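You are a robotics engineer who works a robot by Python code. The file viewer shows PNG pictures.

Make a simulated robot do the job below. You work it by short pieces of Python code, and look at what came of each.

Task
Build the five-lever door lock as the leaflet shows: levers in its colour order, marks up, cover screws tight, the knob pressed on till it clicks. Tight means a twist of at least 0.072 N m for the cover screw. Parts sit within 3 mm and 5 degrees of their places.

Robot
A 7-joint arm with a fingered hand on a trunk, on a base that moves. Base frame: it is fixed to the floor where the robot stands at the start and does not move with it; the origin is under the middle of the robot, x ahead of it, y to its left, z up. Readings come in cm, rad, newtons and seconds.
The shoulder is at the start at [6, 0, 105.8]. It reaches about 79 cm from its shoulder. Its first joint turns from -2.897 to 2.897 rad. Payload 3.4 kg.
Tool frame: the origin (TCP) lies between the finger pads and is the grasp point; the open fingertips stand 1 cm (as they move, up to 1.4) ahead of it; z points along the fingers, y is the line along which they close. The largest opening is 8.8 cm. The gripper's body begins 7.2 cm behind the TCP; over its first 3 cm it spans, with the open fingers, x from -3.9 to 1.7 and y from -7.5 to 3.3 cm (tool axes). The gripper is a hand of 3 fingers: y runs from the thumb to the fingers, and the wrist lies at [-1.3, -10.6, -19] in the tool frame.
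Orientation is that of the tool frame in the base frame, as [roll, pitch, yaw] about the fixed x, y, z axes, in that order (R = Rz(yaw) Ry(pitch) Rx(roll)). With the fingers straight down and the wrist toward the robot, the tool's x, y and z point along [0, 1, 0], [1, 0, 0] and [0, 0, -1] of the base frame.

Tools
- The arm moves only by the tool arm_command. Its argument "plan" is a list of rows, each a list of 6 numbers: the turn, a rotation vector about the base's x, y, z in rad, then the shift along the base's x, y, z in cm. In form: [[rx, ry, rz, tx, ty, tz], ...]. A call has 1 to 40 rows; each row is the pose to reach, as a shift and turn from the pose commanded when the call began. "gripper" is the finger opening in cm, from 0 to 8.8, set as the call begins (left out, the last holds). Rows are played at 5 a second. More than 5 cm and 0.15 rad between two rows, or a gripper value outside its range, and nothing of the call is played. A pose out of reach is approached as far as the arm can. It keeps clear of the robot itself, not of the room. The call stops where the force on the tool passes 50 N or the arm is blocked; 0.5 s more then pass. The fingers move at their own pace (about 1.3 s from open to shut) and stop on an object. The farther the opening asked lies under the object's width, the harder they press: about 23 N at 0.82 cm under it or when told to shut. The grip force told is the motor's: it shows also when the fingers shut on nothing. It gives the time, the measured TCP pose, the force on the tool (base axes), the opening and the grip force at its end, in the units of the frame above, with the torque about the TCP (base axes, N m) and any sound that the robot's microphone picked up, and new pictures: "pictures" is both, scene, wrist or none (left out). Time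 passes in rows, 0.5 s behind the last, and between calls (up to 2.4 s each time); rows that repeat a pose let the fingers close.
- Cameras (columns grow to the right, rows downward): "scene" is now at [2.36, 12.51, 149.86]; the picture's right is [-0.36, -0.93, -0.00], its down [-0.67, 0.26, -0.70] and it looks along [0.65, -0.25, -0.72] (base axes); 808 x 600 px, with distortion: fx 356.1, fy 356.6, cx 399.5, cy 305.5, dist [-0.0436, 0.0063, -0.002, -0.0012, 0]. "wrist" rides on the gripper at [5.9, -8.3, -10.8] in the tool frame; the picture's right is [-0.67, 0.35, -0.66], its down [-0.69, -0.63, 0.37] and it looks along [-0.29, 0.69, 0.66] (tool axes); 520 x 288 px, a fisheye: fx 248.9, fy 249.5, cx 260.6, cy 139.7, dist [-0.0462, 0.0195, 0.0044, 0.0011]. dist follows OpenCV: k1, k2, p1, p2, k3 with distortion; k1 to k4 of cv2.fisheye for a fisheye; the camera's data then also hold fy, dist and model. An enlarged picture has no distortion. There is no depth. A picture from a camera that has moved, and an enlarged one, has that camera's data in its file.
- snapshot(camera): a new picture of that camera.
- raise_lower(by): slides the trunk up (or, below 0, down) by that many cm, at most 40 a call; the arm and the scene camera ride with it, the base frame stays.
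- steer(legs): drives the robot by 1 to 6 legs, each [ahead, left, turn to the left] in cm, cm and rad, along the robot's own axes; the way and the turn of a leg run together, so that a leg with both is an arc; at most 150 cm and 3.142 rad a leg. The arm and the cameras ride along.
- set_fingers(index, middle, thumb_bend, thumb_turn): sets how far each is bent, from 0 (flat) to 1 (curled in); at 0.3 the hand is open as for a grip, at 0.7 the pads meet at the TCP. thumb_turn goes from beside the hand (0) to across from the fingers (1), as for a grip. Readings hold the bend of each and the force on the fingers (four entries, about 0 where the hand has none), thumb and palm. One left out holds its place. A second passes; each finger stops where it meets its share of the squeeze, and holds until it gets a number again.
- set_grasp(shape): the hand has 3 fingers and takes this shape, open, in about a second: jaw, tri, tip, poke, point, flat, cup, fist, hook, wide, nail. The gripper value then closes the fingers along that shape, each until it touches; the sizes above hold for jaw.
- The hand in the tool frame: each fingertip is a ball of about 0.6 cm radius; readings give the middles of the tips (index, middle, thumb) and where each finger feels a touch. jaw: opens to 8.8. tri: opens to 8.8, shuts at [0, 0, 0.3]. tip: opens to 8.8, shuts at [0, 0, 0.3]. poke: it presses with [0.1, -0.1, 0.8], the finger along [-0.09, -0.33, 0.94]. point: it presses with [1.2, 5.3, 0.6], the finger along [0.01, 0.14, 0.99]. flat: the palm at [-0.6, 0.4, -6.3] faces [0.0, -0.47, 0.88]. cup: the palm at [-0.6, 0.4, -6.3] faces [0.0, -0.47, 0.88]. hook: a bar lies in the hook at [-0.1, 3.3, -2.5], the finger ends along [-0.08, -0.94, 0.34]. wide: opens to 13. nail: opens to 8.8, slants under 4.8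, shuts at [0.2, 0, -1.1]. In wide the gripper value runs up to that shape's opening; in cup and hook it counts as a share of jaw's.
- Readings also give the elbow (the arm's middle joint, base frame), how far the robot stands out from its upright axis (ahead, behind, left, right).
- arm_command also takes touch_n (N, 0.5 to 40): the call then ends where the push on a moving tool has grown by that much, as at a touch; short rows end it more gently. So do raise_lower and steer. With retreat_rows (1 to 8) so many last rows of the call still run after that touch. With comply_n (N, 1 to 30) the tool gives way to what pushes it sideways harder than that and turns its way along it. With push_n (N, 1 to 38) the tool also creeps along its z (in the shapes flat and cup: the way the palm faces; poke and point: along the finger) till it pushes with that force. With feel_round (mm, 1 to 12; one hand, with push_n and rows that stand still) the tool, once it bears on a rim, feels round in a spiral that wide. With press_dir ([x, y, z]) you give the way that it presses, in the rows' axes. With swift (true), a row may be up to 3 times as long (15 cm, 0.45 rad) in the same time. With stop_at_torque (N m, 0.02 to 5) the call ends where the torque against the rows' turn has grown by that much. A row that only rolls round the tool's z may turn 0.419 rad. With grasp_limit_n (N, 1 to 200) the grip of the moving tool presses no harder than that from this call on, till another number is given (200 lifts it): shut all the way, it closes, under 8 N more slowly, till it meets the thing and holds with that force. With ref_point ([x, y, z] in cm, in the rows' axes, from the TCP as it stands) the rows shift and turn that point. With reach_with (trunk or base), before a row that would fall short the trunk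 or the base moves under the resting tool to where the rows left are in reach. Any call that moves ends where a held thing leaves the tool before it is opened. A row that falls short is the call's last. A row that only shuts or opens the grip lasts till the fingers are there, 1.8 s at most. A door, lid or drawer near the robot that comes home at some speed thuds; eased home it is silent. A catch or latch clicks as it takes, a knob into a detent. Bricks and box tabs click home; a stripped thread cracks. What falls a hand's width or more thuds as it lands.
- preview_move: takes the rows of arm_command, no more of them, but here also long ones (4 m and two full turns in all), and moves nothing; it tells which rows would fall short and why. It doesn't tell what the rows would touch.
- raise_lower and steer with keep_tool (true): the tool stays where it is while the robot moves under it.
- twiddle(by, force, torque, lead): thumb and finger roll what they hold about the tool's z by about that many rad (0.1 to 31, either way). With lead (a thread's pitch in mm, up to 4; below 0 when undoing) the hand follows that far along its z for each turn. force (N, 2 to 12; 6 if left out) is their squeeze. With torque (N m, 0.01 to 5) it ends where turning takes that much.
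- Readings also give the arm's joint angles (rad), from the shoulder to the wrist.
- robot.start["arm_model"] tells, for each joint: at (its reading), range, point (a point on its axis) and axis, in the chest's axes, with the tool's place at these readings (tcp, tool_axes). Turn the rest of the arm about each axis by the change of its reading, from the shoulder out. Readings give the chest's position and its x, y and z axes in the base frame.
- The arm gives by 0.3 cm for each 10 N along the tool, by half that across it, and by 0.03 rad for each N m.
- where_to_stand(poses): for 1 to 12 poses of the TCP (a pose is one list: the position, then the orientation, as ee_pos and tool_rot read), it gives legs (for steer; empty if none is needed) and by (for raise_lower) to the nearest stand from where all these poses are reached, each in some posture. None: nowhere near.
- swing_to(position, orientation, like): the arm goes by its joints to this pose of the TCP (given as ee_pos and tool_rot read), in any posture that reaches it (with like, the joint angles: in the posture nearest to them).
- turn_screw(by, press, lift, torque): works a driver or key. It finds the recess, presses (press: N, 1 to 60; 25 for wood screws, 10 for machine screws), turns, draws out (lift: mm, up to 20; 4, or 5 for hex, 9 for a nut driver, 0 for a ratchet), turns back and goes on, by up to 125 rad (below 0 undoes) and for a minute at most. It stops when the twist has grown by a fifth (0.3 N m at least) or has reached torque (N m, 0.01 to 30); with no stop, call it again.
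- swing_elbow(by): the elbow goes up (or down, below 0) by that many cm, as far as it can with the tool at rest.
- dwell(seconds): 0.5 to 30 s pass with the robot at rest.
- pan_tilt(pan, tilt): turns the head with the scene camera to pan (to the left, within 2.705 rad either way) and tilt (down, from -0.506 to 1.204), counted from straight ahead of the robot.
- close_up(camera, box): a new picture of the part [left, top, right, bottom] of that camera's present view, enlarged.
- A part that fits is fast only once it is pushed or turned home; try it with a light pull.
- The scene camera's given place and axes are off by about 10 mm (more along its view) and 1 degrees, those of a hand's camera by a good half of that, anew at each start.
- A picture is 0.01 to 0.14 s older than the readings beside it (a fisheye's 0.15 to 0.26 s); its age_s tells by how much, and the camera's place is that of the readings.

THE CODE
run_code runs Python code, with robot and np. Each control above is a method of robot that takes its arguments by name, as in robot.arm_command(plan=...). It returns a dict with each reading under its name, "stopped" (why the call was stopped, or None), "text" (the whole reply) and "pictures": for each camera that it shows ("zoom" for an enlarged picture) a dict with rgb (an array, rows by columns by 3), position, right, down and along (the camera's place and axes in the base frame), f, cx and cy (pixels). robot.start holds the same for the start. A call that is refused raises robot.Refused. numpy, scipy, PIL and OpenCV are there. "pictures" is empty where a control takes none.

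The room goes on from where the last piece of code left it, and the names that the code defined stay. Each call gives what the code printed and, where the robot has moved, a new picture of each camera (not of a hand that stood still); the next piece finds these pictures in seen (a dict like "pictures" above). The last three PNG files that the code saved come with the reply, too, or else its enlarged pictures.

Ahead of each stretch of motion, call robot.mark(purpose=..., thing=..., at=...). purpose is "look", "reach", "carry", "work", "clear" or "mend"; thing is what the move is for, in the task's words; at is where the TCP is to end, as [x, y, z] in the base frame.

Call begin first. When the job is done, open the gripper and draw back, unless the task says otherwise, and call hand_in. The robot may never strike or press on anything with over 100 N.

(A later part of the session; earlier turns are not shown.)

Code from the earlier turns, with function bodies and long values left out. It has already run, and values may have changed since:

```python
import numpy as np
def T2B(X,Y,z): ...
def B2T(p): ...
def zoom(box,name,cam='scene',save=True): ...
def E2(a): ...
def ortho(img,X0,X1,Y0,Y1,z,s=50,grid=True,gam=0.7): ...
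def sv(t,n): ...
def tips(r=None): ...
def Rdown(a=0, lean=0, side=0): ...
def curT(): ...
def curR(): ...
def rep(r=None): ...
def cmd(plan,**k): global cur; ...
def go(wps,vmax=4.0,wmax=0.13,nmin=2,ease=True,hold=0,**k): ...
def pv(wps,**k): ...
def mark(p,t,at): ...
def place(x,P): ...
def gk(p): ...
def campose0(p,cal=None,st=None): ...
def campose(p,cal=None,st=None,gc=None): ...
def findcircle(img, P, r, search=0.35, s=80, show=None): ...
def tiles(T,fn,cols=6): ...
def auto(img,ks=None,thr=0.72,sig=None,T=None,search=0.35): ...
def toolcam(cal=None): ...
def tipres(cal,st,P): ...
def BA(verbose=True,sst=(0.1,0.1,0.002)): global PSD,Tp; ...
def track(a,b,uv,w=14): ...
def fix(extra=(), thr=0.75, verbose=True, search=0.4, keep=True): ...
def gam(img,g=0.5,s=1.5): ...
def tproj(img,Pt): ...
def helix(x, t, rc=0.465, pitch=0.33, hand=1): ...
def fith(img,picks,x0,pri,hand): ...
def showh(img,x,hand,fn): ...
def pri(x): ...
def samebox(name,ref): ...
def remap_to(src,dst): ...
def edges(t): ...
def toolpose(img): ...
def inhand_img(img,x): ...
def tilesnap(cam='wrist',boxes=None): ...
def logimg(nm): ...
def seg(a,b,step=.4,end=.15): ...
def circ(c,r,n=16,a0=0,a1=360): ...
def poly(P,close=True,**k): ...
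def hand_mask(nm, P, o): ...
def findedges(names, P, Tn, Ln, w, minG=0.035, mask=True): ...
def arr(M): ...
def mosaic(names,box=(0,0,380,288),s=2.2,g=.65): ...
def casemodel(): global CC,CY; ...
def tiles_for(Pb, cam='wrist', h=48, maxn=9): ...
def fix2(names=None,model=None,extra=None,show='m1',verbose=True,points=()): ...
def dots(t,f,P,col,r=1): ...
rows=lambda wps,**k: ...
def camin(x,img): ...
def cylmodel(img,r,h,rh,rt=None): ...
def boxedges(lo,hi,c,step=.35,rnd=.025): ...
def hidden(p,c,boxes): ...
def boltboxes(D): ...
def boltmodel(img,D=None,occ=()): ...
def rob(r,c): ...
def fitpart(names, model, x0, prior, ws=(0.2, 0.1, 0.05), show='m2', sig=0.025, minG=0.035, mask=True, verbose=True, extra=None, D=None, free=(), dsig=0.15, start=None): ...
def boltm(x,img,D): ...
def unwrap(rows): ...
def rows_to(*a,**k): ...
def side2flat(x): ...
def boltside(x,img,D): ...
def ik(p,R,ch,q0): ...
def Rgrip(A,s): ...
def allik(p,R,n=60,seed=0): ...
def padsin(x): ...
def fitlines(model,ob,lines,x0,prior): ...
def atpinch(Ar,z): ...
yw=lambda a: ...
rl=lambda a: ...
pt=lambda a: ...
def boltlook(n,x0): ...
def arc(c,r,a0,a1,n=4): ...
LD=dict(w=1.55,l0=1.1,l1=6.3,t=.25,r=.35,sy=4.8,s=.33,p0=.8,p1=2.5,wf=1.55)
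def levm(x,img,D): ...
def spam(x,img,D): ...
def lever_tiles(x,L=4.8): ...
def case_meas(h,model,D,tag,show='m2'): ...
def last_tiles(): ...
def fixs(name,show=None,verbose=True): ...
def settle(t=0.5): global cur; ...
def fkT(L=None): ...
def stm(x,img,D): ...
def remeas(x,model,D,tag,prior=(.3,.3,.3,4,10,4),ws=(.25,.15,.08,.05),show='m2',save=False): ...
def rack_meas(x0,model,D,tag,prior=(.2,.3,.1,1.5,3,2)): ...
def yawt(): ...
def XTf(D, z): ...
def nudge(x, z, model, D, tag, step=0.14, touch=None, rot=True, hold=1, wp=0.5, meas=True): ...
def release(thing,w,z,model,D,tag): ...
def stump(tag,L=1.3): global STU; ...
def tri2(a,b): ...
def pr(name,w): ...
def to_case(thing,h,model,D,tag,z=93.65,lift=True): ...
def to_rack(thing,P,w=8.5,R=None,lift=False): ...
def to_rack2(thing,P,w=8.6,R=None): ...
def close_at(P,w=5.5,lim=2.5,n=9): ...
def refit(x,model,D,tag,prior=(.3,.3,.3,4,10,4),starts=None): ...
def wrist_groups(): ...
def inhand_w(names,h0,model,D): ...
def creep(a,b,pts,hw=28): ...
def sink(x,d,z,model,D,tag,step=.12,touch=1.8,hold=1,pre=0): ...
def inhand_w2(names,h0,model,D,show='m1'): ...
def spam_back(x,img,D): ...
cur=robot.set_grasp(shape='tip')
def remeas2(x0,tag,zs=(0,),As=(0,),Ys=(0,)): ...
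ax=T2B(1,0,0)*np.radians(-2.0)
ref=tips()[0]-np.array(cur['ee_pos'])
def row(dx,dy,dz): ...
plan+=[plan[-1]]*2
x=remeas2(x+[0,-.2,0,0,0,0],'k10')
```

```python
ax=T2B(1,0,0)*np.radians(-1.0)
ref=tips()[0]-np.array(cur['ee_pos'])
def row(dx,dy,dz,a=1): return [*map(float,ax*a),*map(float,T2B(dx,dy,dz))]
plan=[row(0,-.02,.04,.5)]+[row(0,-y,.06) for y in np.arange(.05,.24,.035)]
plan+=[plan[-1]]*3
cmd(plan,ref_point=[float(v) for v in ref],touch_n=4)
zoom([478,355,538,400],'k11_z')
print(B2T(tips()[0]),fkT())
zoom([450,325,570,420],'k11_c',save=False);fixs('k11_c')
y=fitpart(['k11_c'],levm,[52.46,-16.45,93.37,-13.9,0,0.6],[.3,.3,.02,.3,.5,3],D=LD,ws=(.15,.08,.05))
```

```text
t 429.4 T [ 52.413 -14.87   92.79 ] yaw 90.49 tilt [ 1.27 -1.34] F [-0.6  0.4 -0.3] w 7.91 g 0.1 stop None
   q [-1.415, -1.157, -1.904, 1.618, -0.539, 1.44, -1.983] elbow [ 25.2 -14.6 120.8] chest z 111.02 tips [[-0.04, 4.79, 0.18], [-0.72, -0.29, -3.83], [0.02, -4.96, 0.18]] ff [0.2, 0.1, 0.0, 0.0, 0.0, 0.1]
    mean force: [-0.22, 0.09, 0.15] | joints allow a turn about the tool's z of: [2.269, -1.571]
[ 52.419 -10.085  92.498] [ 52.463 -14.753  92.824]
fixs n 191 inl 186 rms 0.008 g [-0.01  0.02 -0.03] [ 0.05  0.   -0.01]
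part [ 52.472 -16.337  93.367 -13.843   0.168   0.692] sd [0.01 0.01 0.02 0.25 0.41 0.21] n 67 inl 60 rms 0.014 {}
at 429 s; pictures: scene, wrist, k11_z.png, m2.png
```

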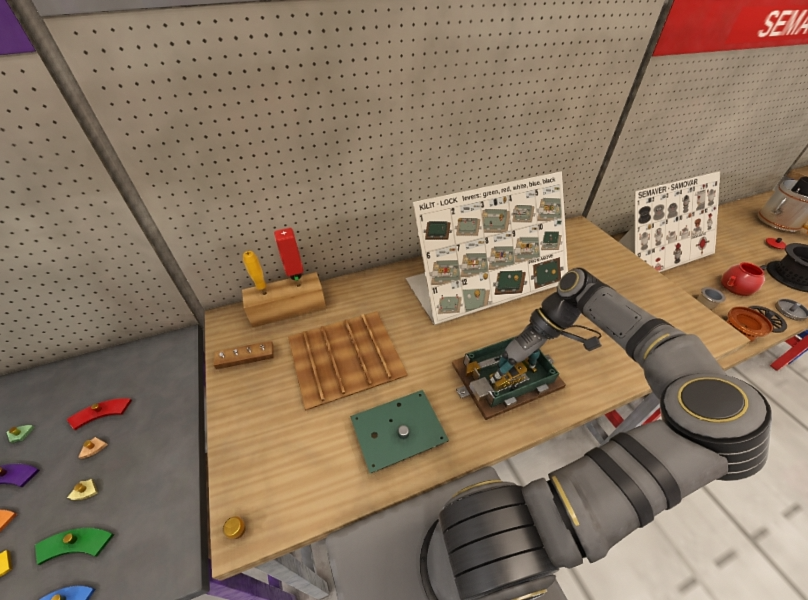

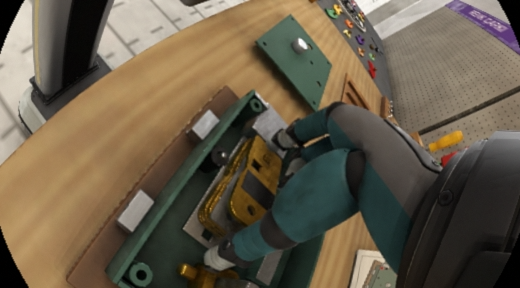

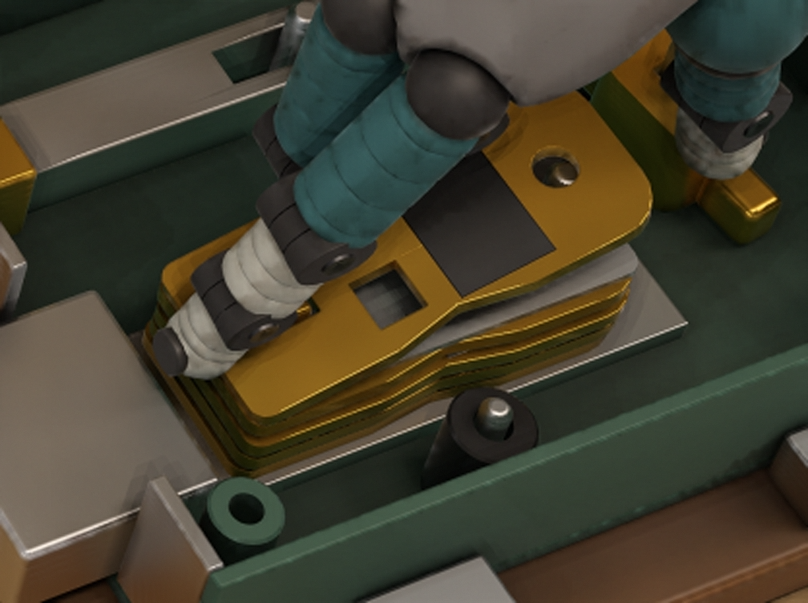

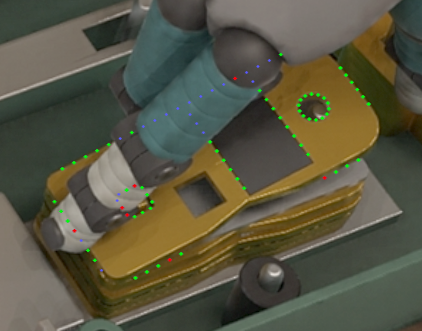

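```python
x=remeas2(y,'k11')
zoom([255,110,315,170],'k11_w2','wrist')
zoom([478,378,498,393],'k11_zz')
```

```text
fix2 n 99 inl 99 rms 0.013 T [ 52.449 -14.779  92.769] read [ 52.413 -14.87   92.79 ] yaw 90.57 g [0.   0.04 0.03] [-0.08  0.09  0.01]
fixs n 192 inl 186 rms 0.008 g [-0.01  0.02 -0.03] [ 0.05  0.01 -0.01]
part [ 52.455 -16.322  93.386 -13.526   0.358   0.677] sd [0.01 0.   0.01 0.13 0.27 0.13] n 143 inl 140 rms 0.014 {}
[ 52.393 -11.666  92.266] [ 52.373 -10.198  91.913] [ 52.469 -17.392  93.643] [52.448 -9.995 92.481] [ 52.479 -19.742  92.702]
at 429 s; pictures: m2.png, k11_w2.png, k11_zz.png
```

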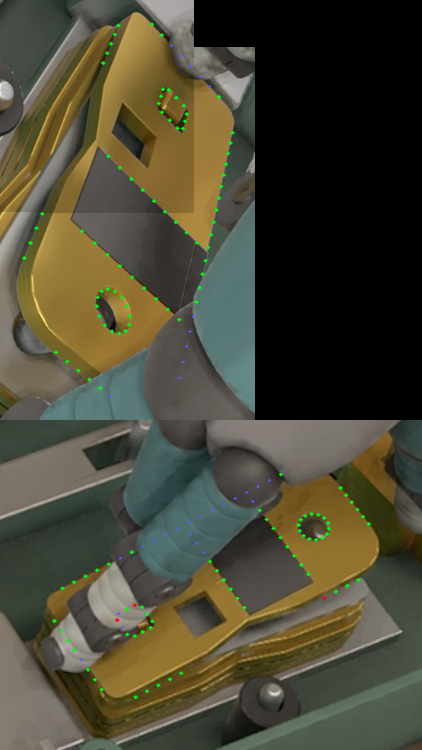

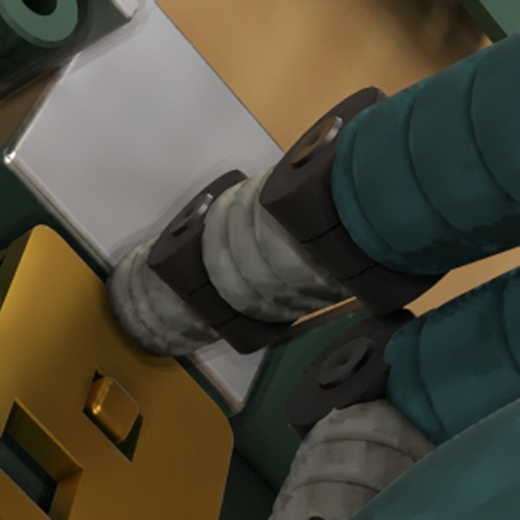

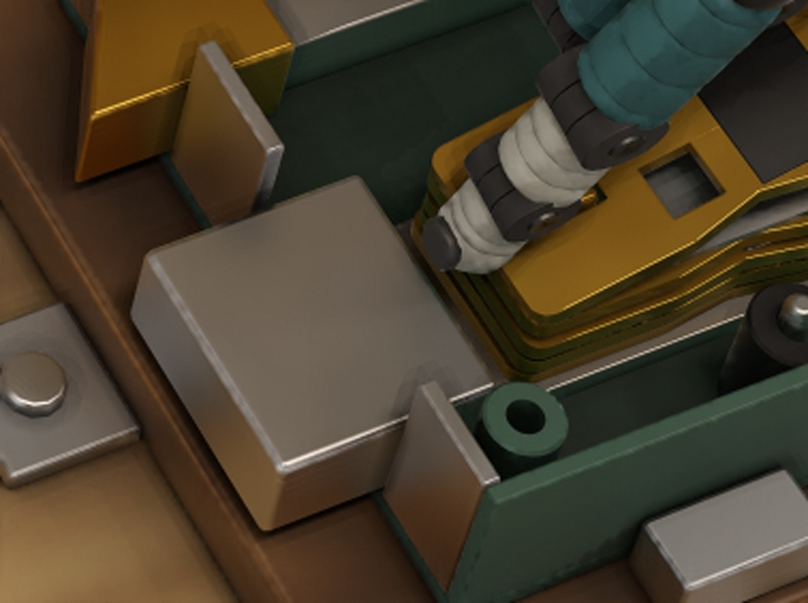

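```python
def row(dx,dy,dz): return [0.,0.,0.,*map(float,T2B(dx,dy,dz))]
plan=[row(0,.2,0),row(0,.33,-.12),row(0,.33,-.24)]+[row(0,y,-.24) for y in np.arange(.28,.03,-.04)]
plan+=[plan[-1]]*3
cmd(plan,touch_n=3.5)
zoom([478,355,538,400],'k12_z')
print(B2T(tips()[0]),fkT())
zoom([450,325,570,420],'k12_c',save=False);fixs('k12_c')
y=fitpart(['k12_c'],levm,[52.46,-16.45,93.37,-13.9,0,0.6],[.3,.3,.02,.3,.5,3],D=LD,ws=(.15,.08,.05))
```

```text
t 432.2 T [ 52.438 -14.802  92.57 ] yaw 90.49 tilt [ 1.27 -1.34] F [0.4 0.3 2.7] w 8.37 g 0.0 stop None
   q [-1.419, -1.162, -1.906, 1.614, -0.543, 1.438, -1.984] elbow [ 25.5 -14.2 120.3] chest z 111.02 tips [[-0.01, 4.97, 0.21], [-0.72, -0.29, -3.83], [0.02, -4.96, 0.18]] ff [0.1, 0.0, 0.0, 0.0, 0.0, 0.0]
    mean force: [0.55, 0.71, 0.86] | joints allow a turn about the tool's z of: [2.443, -1.571]
[52.412 -9.838 92.243] [ 52.57  -14.795  92.656]
fixs n 192 inl 186 rms 0.008 g [0.03 0.03 0.  ] [ 0.05 -0.04  0.02]
part [ 52.468 -16.327  93.368 -14.006   0.299   0.15 ] sd [0.01 0.01 0.02 0.26 0.42 0.22] n 66 inl 60 rms 0.014 {}
at 433 s; pictures: scene, wrist, k12_z.png, m2.png
```

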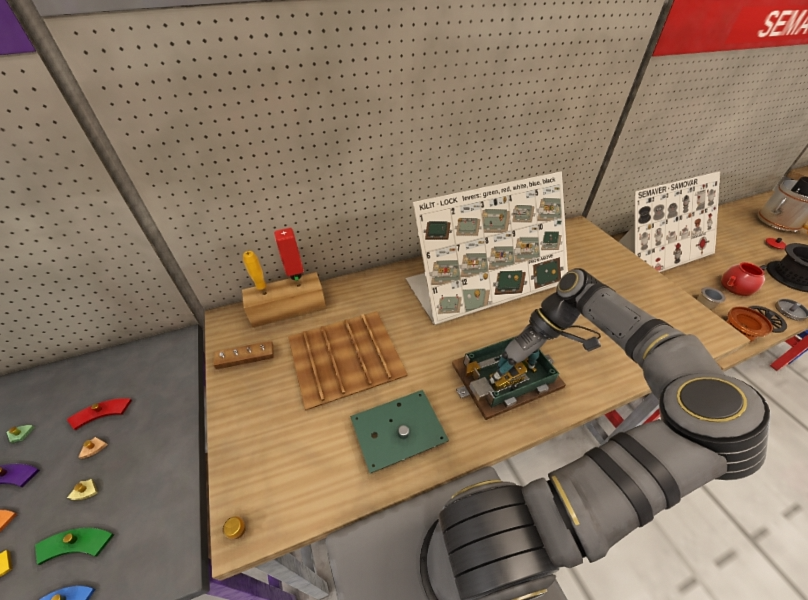

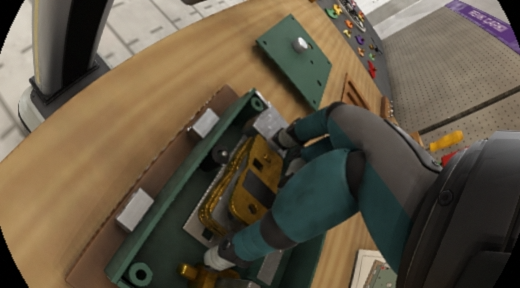

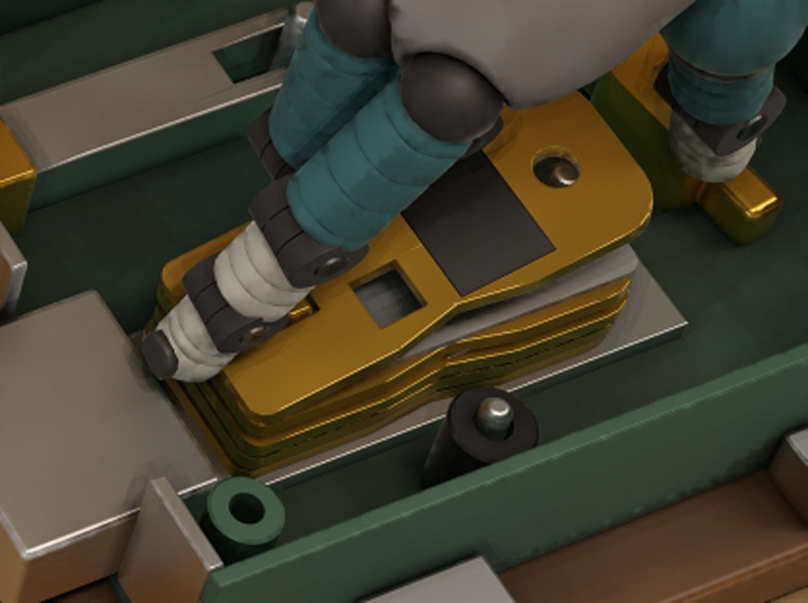

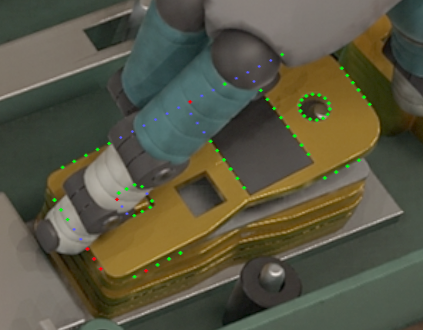

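```python
plan=[row(0,-y,0) for y in np.arange(.04,.21,.04)]
plan+=[plan[-1]]*3
cmd(plan,touch_n=3.5)
zoom([478,355,538,400],'k13_z')
print(B2T(tips()[0]),fkT())
zoom([450,325,570,420],'k13_c',save=False);fixs('k13_c')
y=fitpart(['k13_c'],levm,[52.46,-16.45,93.37,-13.9,0,0.6],[.3,.3,.02,.3,.5,3],D=LD,ws=(.15,.08,.05))
```

```text
t 436.4 T [ 52.408 -14.891  92.82 ] yaw 90.66 tilt [ 1.27 -0.99] F [-0.2 -1.6  7.1] w 7.89 g 0.1 stop stopped in row 3: the force on the tool changed by as much as was asked; the commanded pose now lies on the row's line, as far along as the tool got
   q [-1.419, -1.162, -1.904, 1.609, -0.539, 1.445, -1.984] elbow [ 25.5 -14.2 120.3] chest z 111.02 tips [[-0.06, 4.79, 0.16], [-0.72, -0.29, -3.83], [0.02, -4.96, 0.18]] ff [0.1, 0.1, 0.0, 0.0, 0.0, 0.0]
    joints allow a turn about the tool's z of: [2.443, -1.571] | stopped in row 3: the force on the tool changed by as much as was asked; the commanded pose now lies on the row's line, as far along as the tool got
[ 52.418 -10.105  92.577] [ 52.558 -14.83   92.824]
fixs n 194 inl 187 rms 0.008 g [-0.    0.02 -0.02] [ 0.05 -0.   -0.01]
part [ 52.527 -16.277  93.37  -14.278   0.398   0.671] sd [0.01 0.01 0.02 0.26 0.41 0.23] n 69 inl 64 rms 0.020 {}
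at 437 s; pictures: scene, wrist, k13_z.png, m2.png
```

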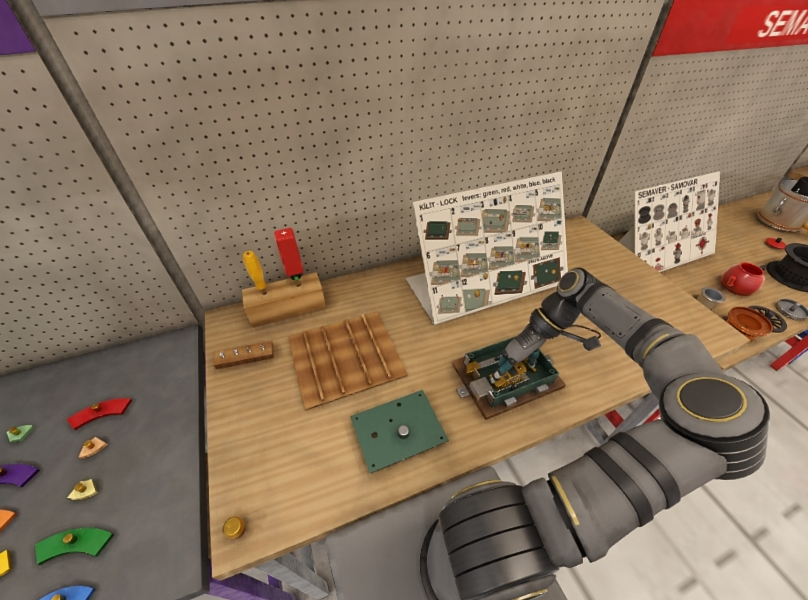

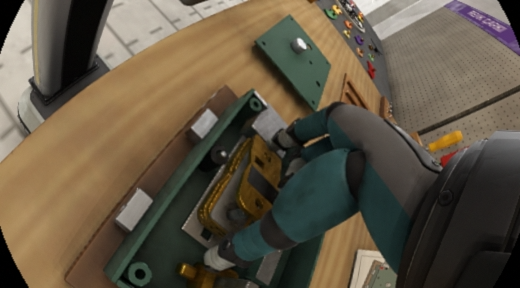

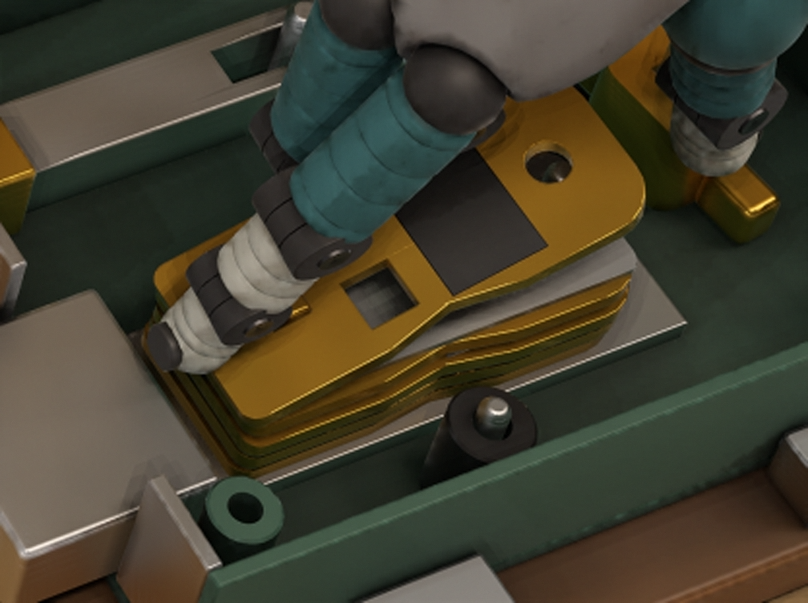

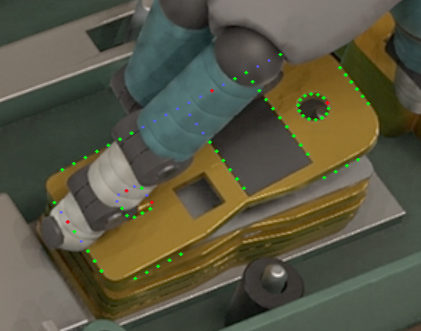

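```python
settle()
x=remeas2(np.array([52.48,-16.22,93.5,-15,0,0.6]),'k13')
zoom([255,110,315,170],'k13_w2','wrist')
zoom([478,378,498,393],'k13_zz')
```

```text
t 440.1 T [ 52.37  -14.818  92.65 ] yaw 90.66 tilt [ 1.27 -0.99] F [ 0.2 -0.8  6.4] w 7.89 g 0.1 stop None
   q [-1.421, -1.162, -1.904, 1.611, -0.539, 1.443, -1.984] elbow [ 25.5 -14.2 120.3] chest z 111.02 tips [[-0.06, 4.79, 0.16], [-0.72, -0.29, -3.83], [0.02, -4.96, 0.18]] ff [0.0, 0.0, 0.0, 0.0, 0.0, 0.0]
    mean force: [0.12, -0.74, 4.26]
fix2 n 86 inl 82 rms 0.013 T [ 52.514 -14.931  92.781] read [ 52.37  -14.818  92.65 ] yaw 90.61 g [0.5  0.   0.02] [ 0.02 -0.09  0.02]
fixs n 192 inl 187 rms 0.009 g [-0.    0.02 -0.02] [ 0.04  0.   -0.01]
part [ 52.497 -16.275  93.356 -14.66    4.693  -1.655] sd [0.01 0.   0.01 0.14 0.28 0.15] n 178 inl 162 rms 0.020 {}
[ 52.531 -11.64   92.148] [ 52.542 -10.179  91.767] [ 52.489 -17.34   93.634] [ 52.528 -10.143  92.573] [ 52.549 -19.893  92.652]
at 443 s; pictures: scene, wrist, k13_w2.png, k13_zz.png
```

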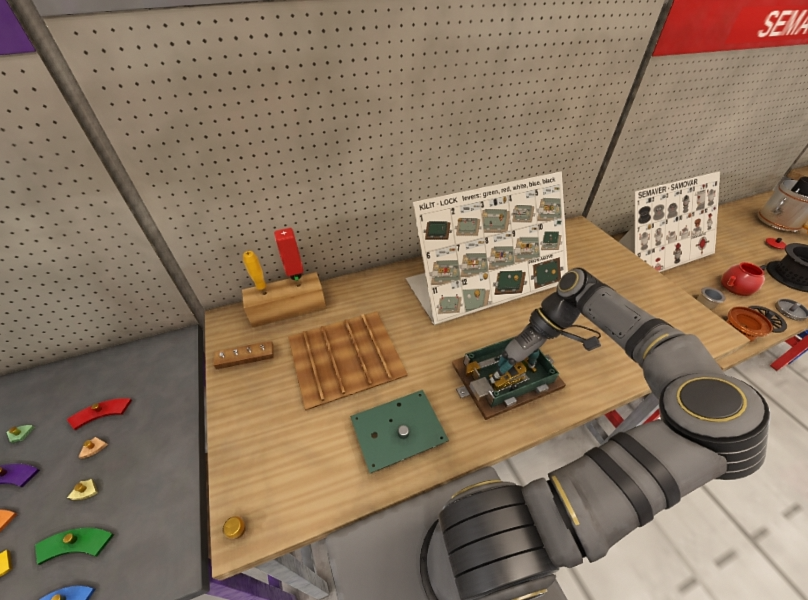

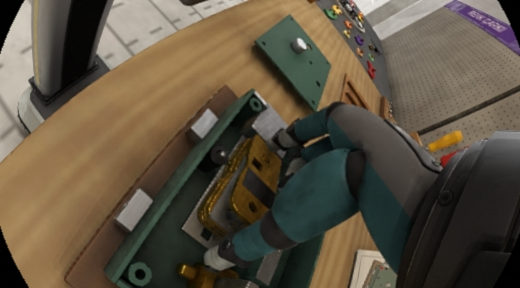

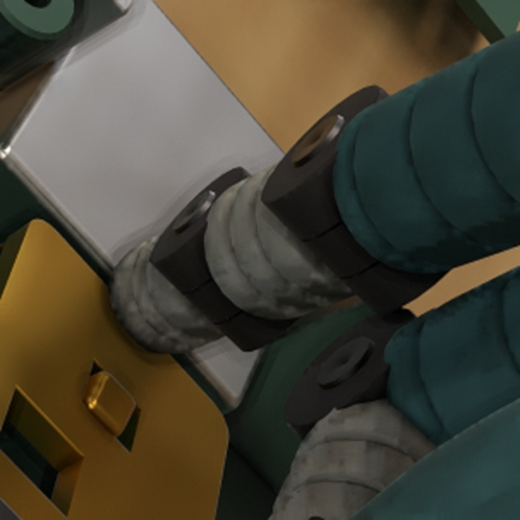

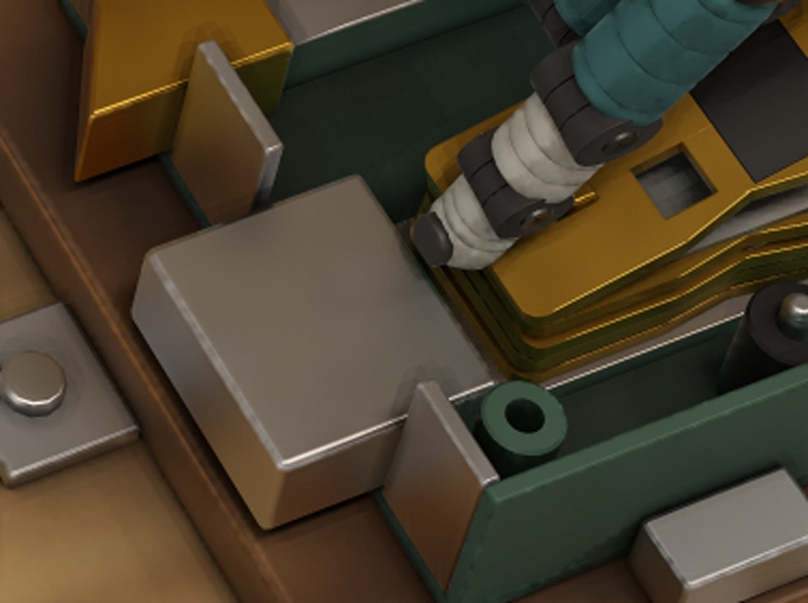

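```python
cmd([row(0,.05,.3),row(0,.2,.6),row(0,.3,.7),row(0,.3,.7),row(0,.3,.7)])
zoom([478,355,538,400],'k14_z')
x=remeas2(np.array([52.48,-16.22,93.38,-14,0,0.6]),'k14')
```

```text
t 446.5 T [ 52.503 -14.477  93.38 ] yaw 90.60 tilt [ 1.33 -1.34] F [0.1 0.9 0. ] w 7.9 g 0.1 stop None
   q [-1.41, -1.148, -1.89, 1.627, -0.534, 1.443, -1.974] elbow [ 25.3 -14.3 120.9] chest z 111.02 tips [[-0.06, 4.79, 0.16], [-0.72, -0.29, -3.83], [0.02, -4.96, 0.18]] ff [0.0, 0.0, 0.0, 0.0, 0.1, 0.1]
    mean force: [-0.16, 0.32, 0.11] | joints allow a turn about the tool's z of: [2.269, -1.571]
fix2 n 98 inl 98 rms 0.013 T [ 52.526 -14.525  93.234] read [ 52.503 -14.477  93.38 ] yaw 90.58 g [ 0.   -0.02 -0.03] [-0.13  0.03 -0.  ]
fixs n 190 inl 186 rms 0.008 g [ 0.02  0.03 -0.01] [ 0.06 -0.02  0.01]
part [ 52.463 -16.229  93.381 -13.916   0.532   0.147] sd [0.01 0.   0.01 0.11 0.28 0.13] n 151 inl 142 rms 0.013 {}
[ 52.44  -11.579  92.229] [ 52.433 -10.114  91.866] [ 52.468 -17.296  93.645] [52.544 -9.74  92.962] [ 52.557 -19.488  93.171]
at 447 s; pictures: scene, wrist, k14_z.png, m2.png
```

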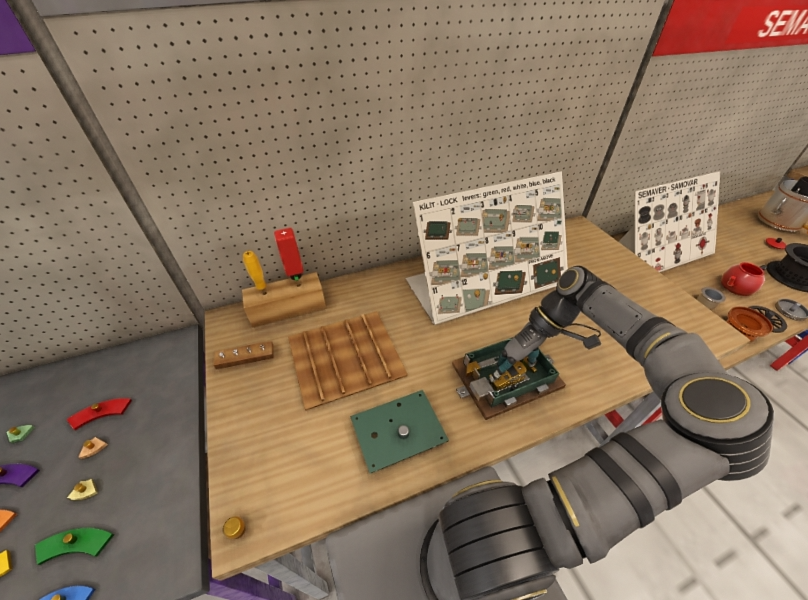

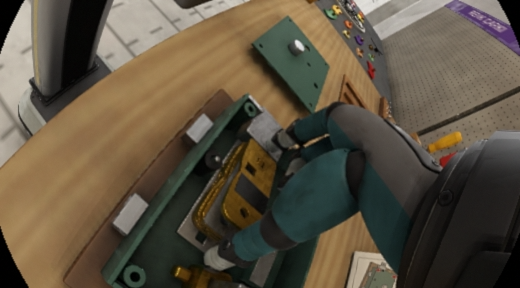

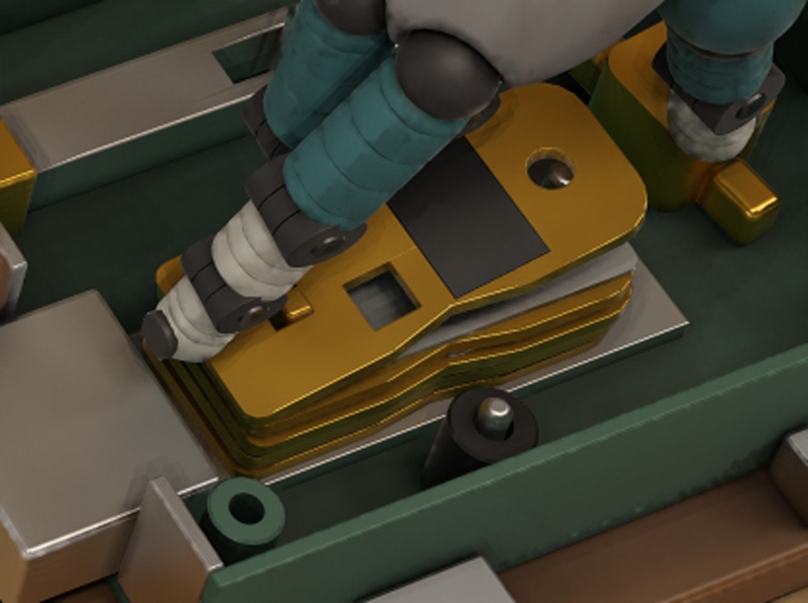

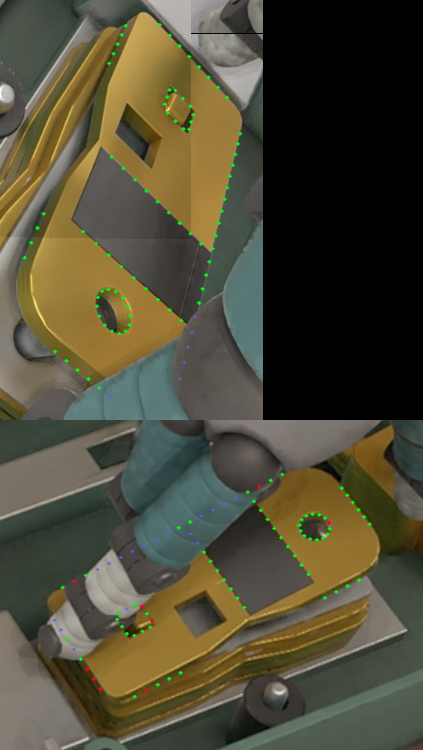

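```python
sv(ortho('k1_s',63.2,67.4,7,15.5,89.61,s=100),'o1')
```

```text
at 447 s; pictures: o1.png
```

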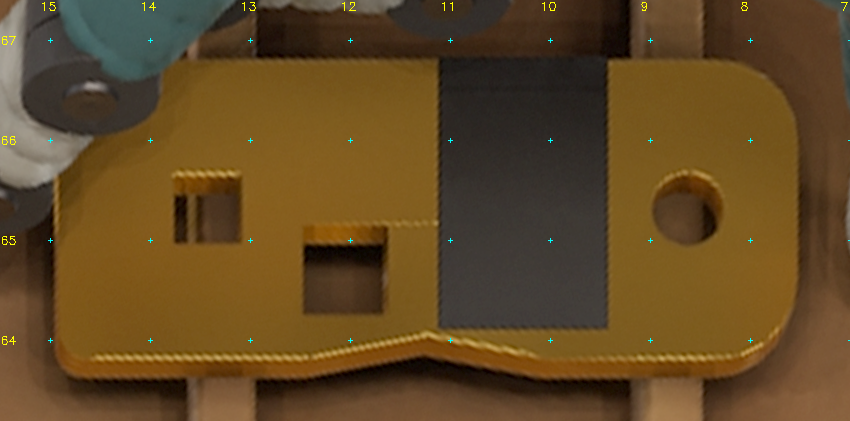

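```python
NI=np.array([0.07,3.67,0.24]);Rn=Rdown(90.5,-22)
def tcp_for(pt,loc,R): return np.array(pt)-B2T(R@loc)
Pn=tcp_for([52.45,-9.72,92.3],NI,Rn);print(Pn,Pn+B2T(Rn@np.array([0,-3.6,-.5])))
c=curT()
pv([(c+[0,.3,.9],Rdown(90.5,-8)),(Pn+[0,0,.5],Rn),(Pn,Rn)],vmax=1.0)
mark('mend','black lever',Pn)
cur=robot.set_grasp(shape='nail');rep()
go([(c+[0,.3,.9],Rdown(90.5,-8)),(Pn+[0,0,.5],Rn),(Pn,Rn)],vmax=1.0,wmax=0.09,hold=2,gripper=5.85)
x=remeas2(x,'k15')
print('nail',B2T(tips()[0]+curR()@np.array([0,.15,.76])),fkT())
zoom([470,365,510,395],'k15_zz')
```

```text
[ 52.549 -13.032  93.897] [ 52.576 -16.183  95.71 ]
6 every row is in reach
fingertips at the last pose, as now bent (base frame): [[48.9, -20.8, 91.9], [48.9, -24.0, 97.6], [46.9, -29.5, 95.5]]
t 447.4 T [ 52.505 -14.487  93.39 ] yaw 90.60 tilt [ 1.33 -1.34] F [-0.5 -0.1  0.7] w 8.37 g 0.1 stop None
   q [-1.41, -1.148, -1.89, 1.627, -0.534, 1.443, -1.974] elbow [ 25.3 -14.3 120.9] chest z 111.02 tips [[-0.03, 4.91, 0.18], [-0.72, -0.29, -3.83], [0.03, -5.04, 0.14]] ff [0.0, 0.0, 0.0, 0.0, 0.0, 0.0]
t 449.1 T [ 52.509 -13.025  93.9  ] yaw 90.66 tilt [  0.3  -21.39] F [ 0.7 -0.5  0.2] w 5.87 g 0.2 stop None
   q [-1.377, -0.902, -1.84, 1.934, -0.696, 1.176, -1.758] elbow [ 24.9 -11.2 126.2] chest z 111.02 tips [[-0.04, 3.48, -0.49], [-0.73, -0.29, -4.03], [-0.01, -3.53, -0.53]] ff [0.1, 0.1, 0.1, 0.1, 0.0, 0.1]
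    mean force: [0.19, 0.13, -0.34] | joints allow a turn about the tool's z of: [1.571, -2.094]
fix2 n 100 inl 100 rms 0.010 T [ 52.561 -13.015  93.903] read [ 52.509 -13.025  93.9  ] yaw 90.61 g [0.01 0.02 0.  ] [-0.    0.17  0.2 ]
fixs n 178 inl 176 rms 0.009 g [ 0.01  0.02 -0.01] [ 0.03 -0.01  0.  ]
part [ 52.468 -16.23   93.375 -13.849   1.123  -0.034] sd [0.01 0.   0.01 0.19 0.35 0.15] n 155 inl 151 rms 0.014 {}
[ 52.449 -11.58   92.229] [ 52.442 -10.114  91.868] [ 52.473 -17.299  93.638] [52.567 -9.603 93.061] [ 52.599 -16.093  95.711]
nail [52.57  -9.748 92.299] [ 52.579 -13.005  93.868]
at 449 s; pictures: scene, wrist, m2.png, k15_zz.png
```

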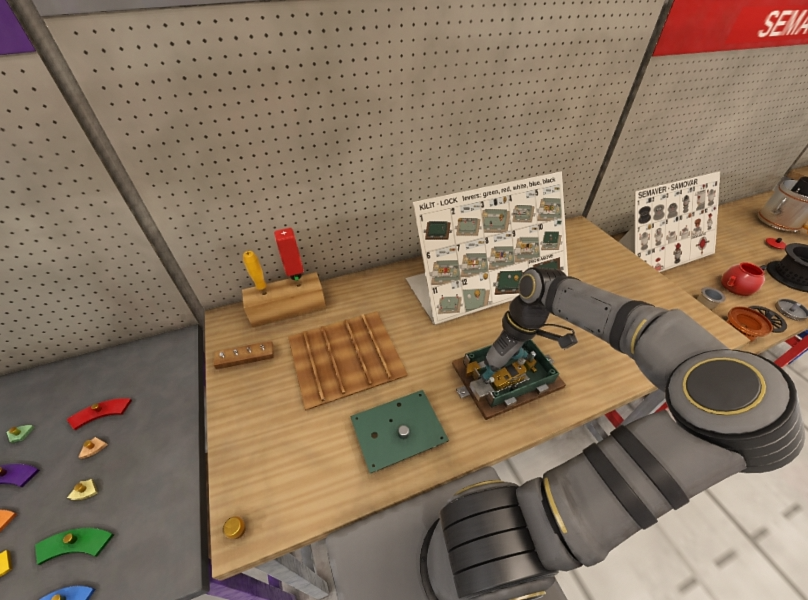

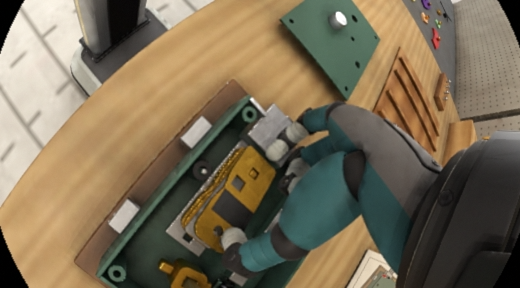

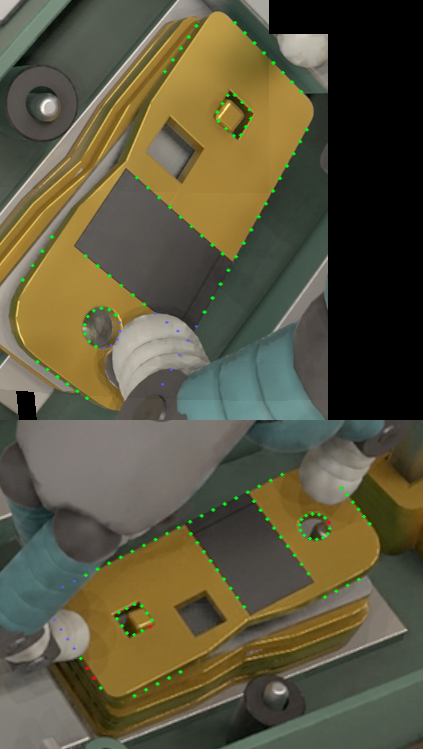

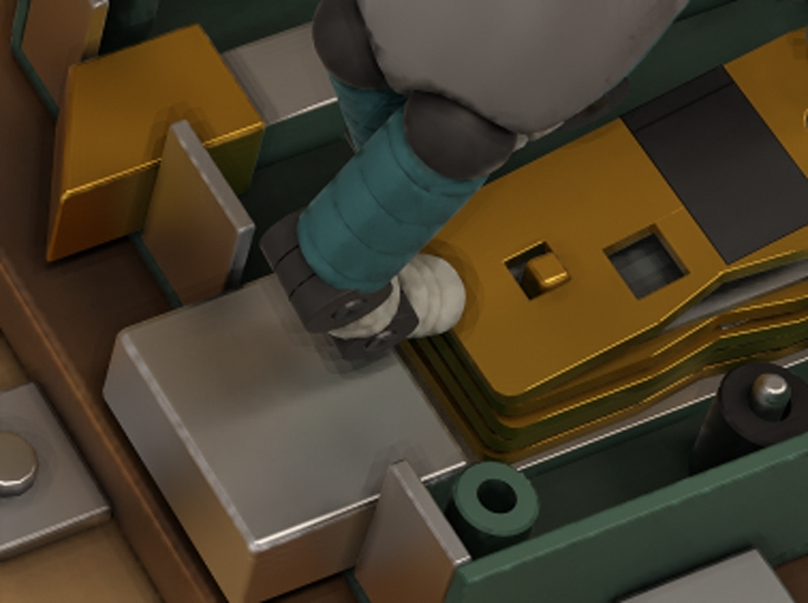

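```python
plan=[row(-.06,0,-.17),row(-.1,-.03,-.33),row(-.1,-.12,-.33),row(-.1,-.22,-.33)]+[row(-.1,-y,-.33) for y in np.arange(.29,.56,.05)]
plan+=[plan[-1]]*3
cmd(plan,touch_n=5)
zoom([470,355,538,402],'k16_z')
x=remeas2(x+[0,-.15,0,0,0,0],'k16')
print('nail',B2T(tips()[0]+curR()@np.array([0,.15,.76])),fkT())
```

```text
t 451.9 T [ 52.577 -13.347  93.37 ] yaw 90.66 tilt [  0.35 -21.28] F [-0.4  1.   2.4] w 5.87 g 0.1 stop None
   q [-1.377, -0.913, -1.85, 1.923, -0.703, 1.176, -1.768] elbow [ 24.8 -11.1 126.2] chest z 111.03 tips [[0.01, 3.49, -0.38], [-0.73, -0.29, -4.03], [-0.01, -3.53, -0.53]] ff [2.3, 0.0, 0.0, 0.0, 0.1, 0.0]
    mean force: [0.18, 1.01, 1.33] | touch: [[0.0, 3.48, 0.15], -, -] | joints allow a turn about the tool's z of: [1.571, -2.094]
fix2 n 104 inl 104 rms 0.010 T [ 52.487 -13.441  93.481] read [ 52.577 -13.347  93.37 ] yaw 90.65 g [-0.02 -0.01  0.03] [-0.11  0.    0.03]
fixs n 179 inl 175 rms 0.008 g [ 0.02  0.03 -0.01] [ 0.04 -0.03  0.01]
part [ 52.423 -16.344  93.399 -13.689   1.568  -0.694] sd [0.01 0.   0.01 0.23 0.37 0.18] n 138 inl 125 rms 0.013 {}
[ 52.448 -11.69   92.266] [ 52.456 -10.222  91.909] [ 52.417 -17.412  93.659] [ 52.441 -10.06   92.537] [ 52.526 -16.522  95.285]
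nail [ 52.445 -10.204  91.775] [ 52.524 -13.473  93.581]
at 452 s; pictures: scene, wrist, k16_z.png, m2.png
```

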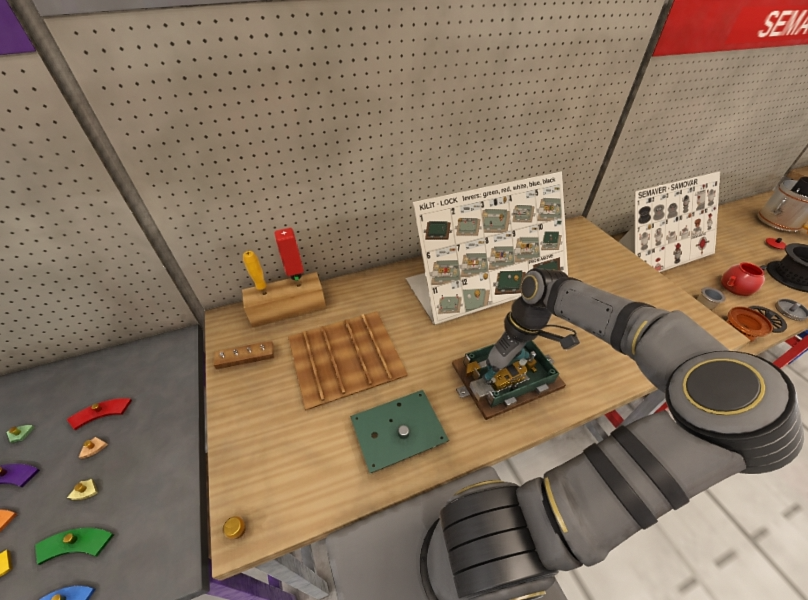

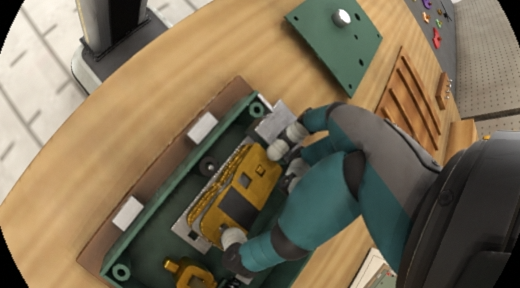

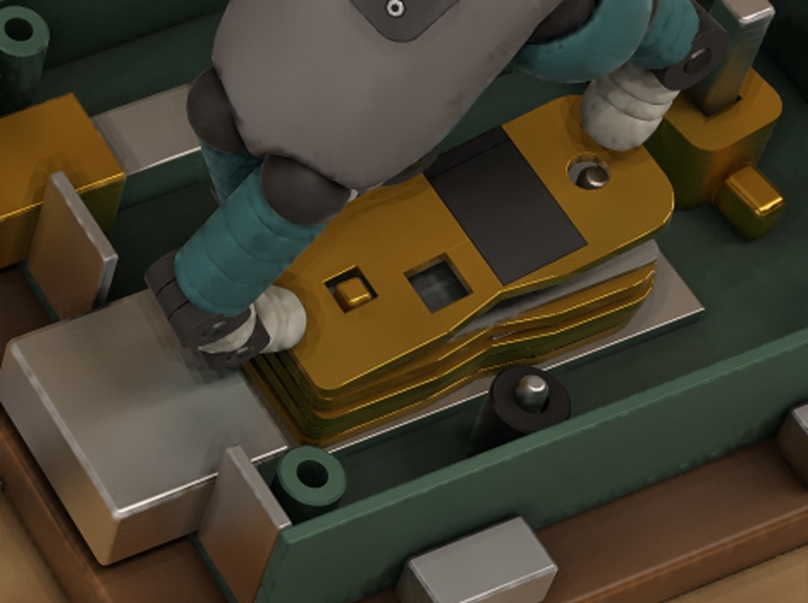

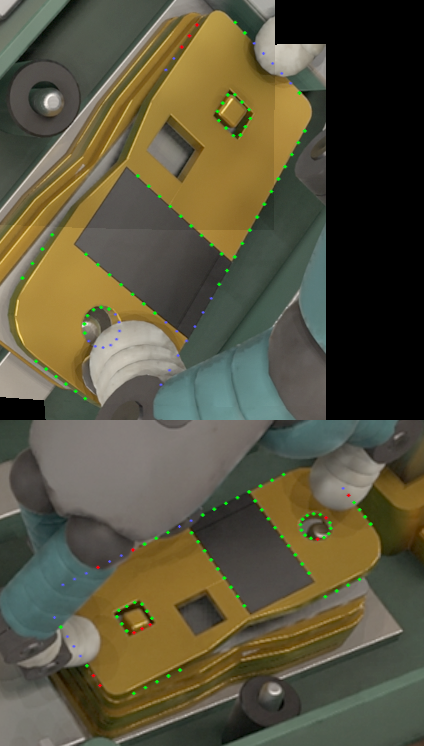

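```python
plan=[row(0,-y,y*.25) for y in np.arange(.04,.21,.04)]
plan+=[plan[-1]]*3
cmd(plan,touch_n=5)
zoom([470,355,538,402],'k17_z')
x=remeas2(x+[0,-.1,0,0,0,0],'k17')
print('nail',B2T(tips()[0]+curR()@np.array([0,.15,.76])),fkT())
```

```text
t 453.7 T [ 52.381 -13.642  93.52 ] yaw 90.66 tilt [  0.35 -21.28] F [0.  0.8 1.5] w 5.89 g 0.0 stop None
   q [-1.377, -0.916, -1.852, 1.916, -0.703, 1.182, -1.773] elbow [ 24.8 -11.2 126.2] chest z 111.02 tips [[-0.08, 3.72, -0.43], [-0.73, -0.29, -4.03], [-0.01, -3.53, -0.53]] ff [0.1, 0.1, 0.0, 0.0, 0.0, 0.0]
    mean force: [0.3, 1.65, 0.99] | joints allow a turn about the tool's z of: [1.571, -2.094]
fix2 n 96 inl 87 rms 0.014 T [ 52.492 -13.56   93.436] read [ 52.381 -13.642  93.52 ] yaw 90.69 g [-0.   -0.03 -0.1 ] [-0.03  0.    0.03]
fixs n 179 inl 177 rms 0.009 g [ 0.    0.02 -0.  ] [ 0.03 -0.01  0.  ]
part [ 52.101 -16.281  93.538 -15.695   4.59   -5.318] sd [0.01 0.   0.01 0.25 0.34 0.18] n 160 inl 145 rms 0.019 {}
[ 52.426 -11.68   92.247] [ 52.528 -10.229  91.839] [ 52.027 -17.337  93.835] [52.531 -9.945 92.456] [ 52.536 -16.641  95.238]
nail [ 52.534 -10.088  91.694] [ 52.473 -13.667  93.593]
at 455 s; pictures: scene, wrist, k17_z.png, m2.png
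```

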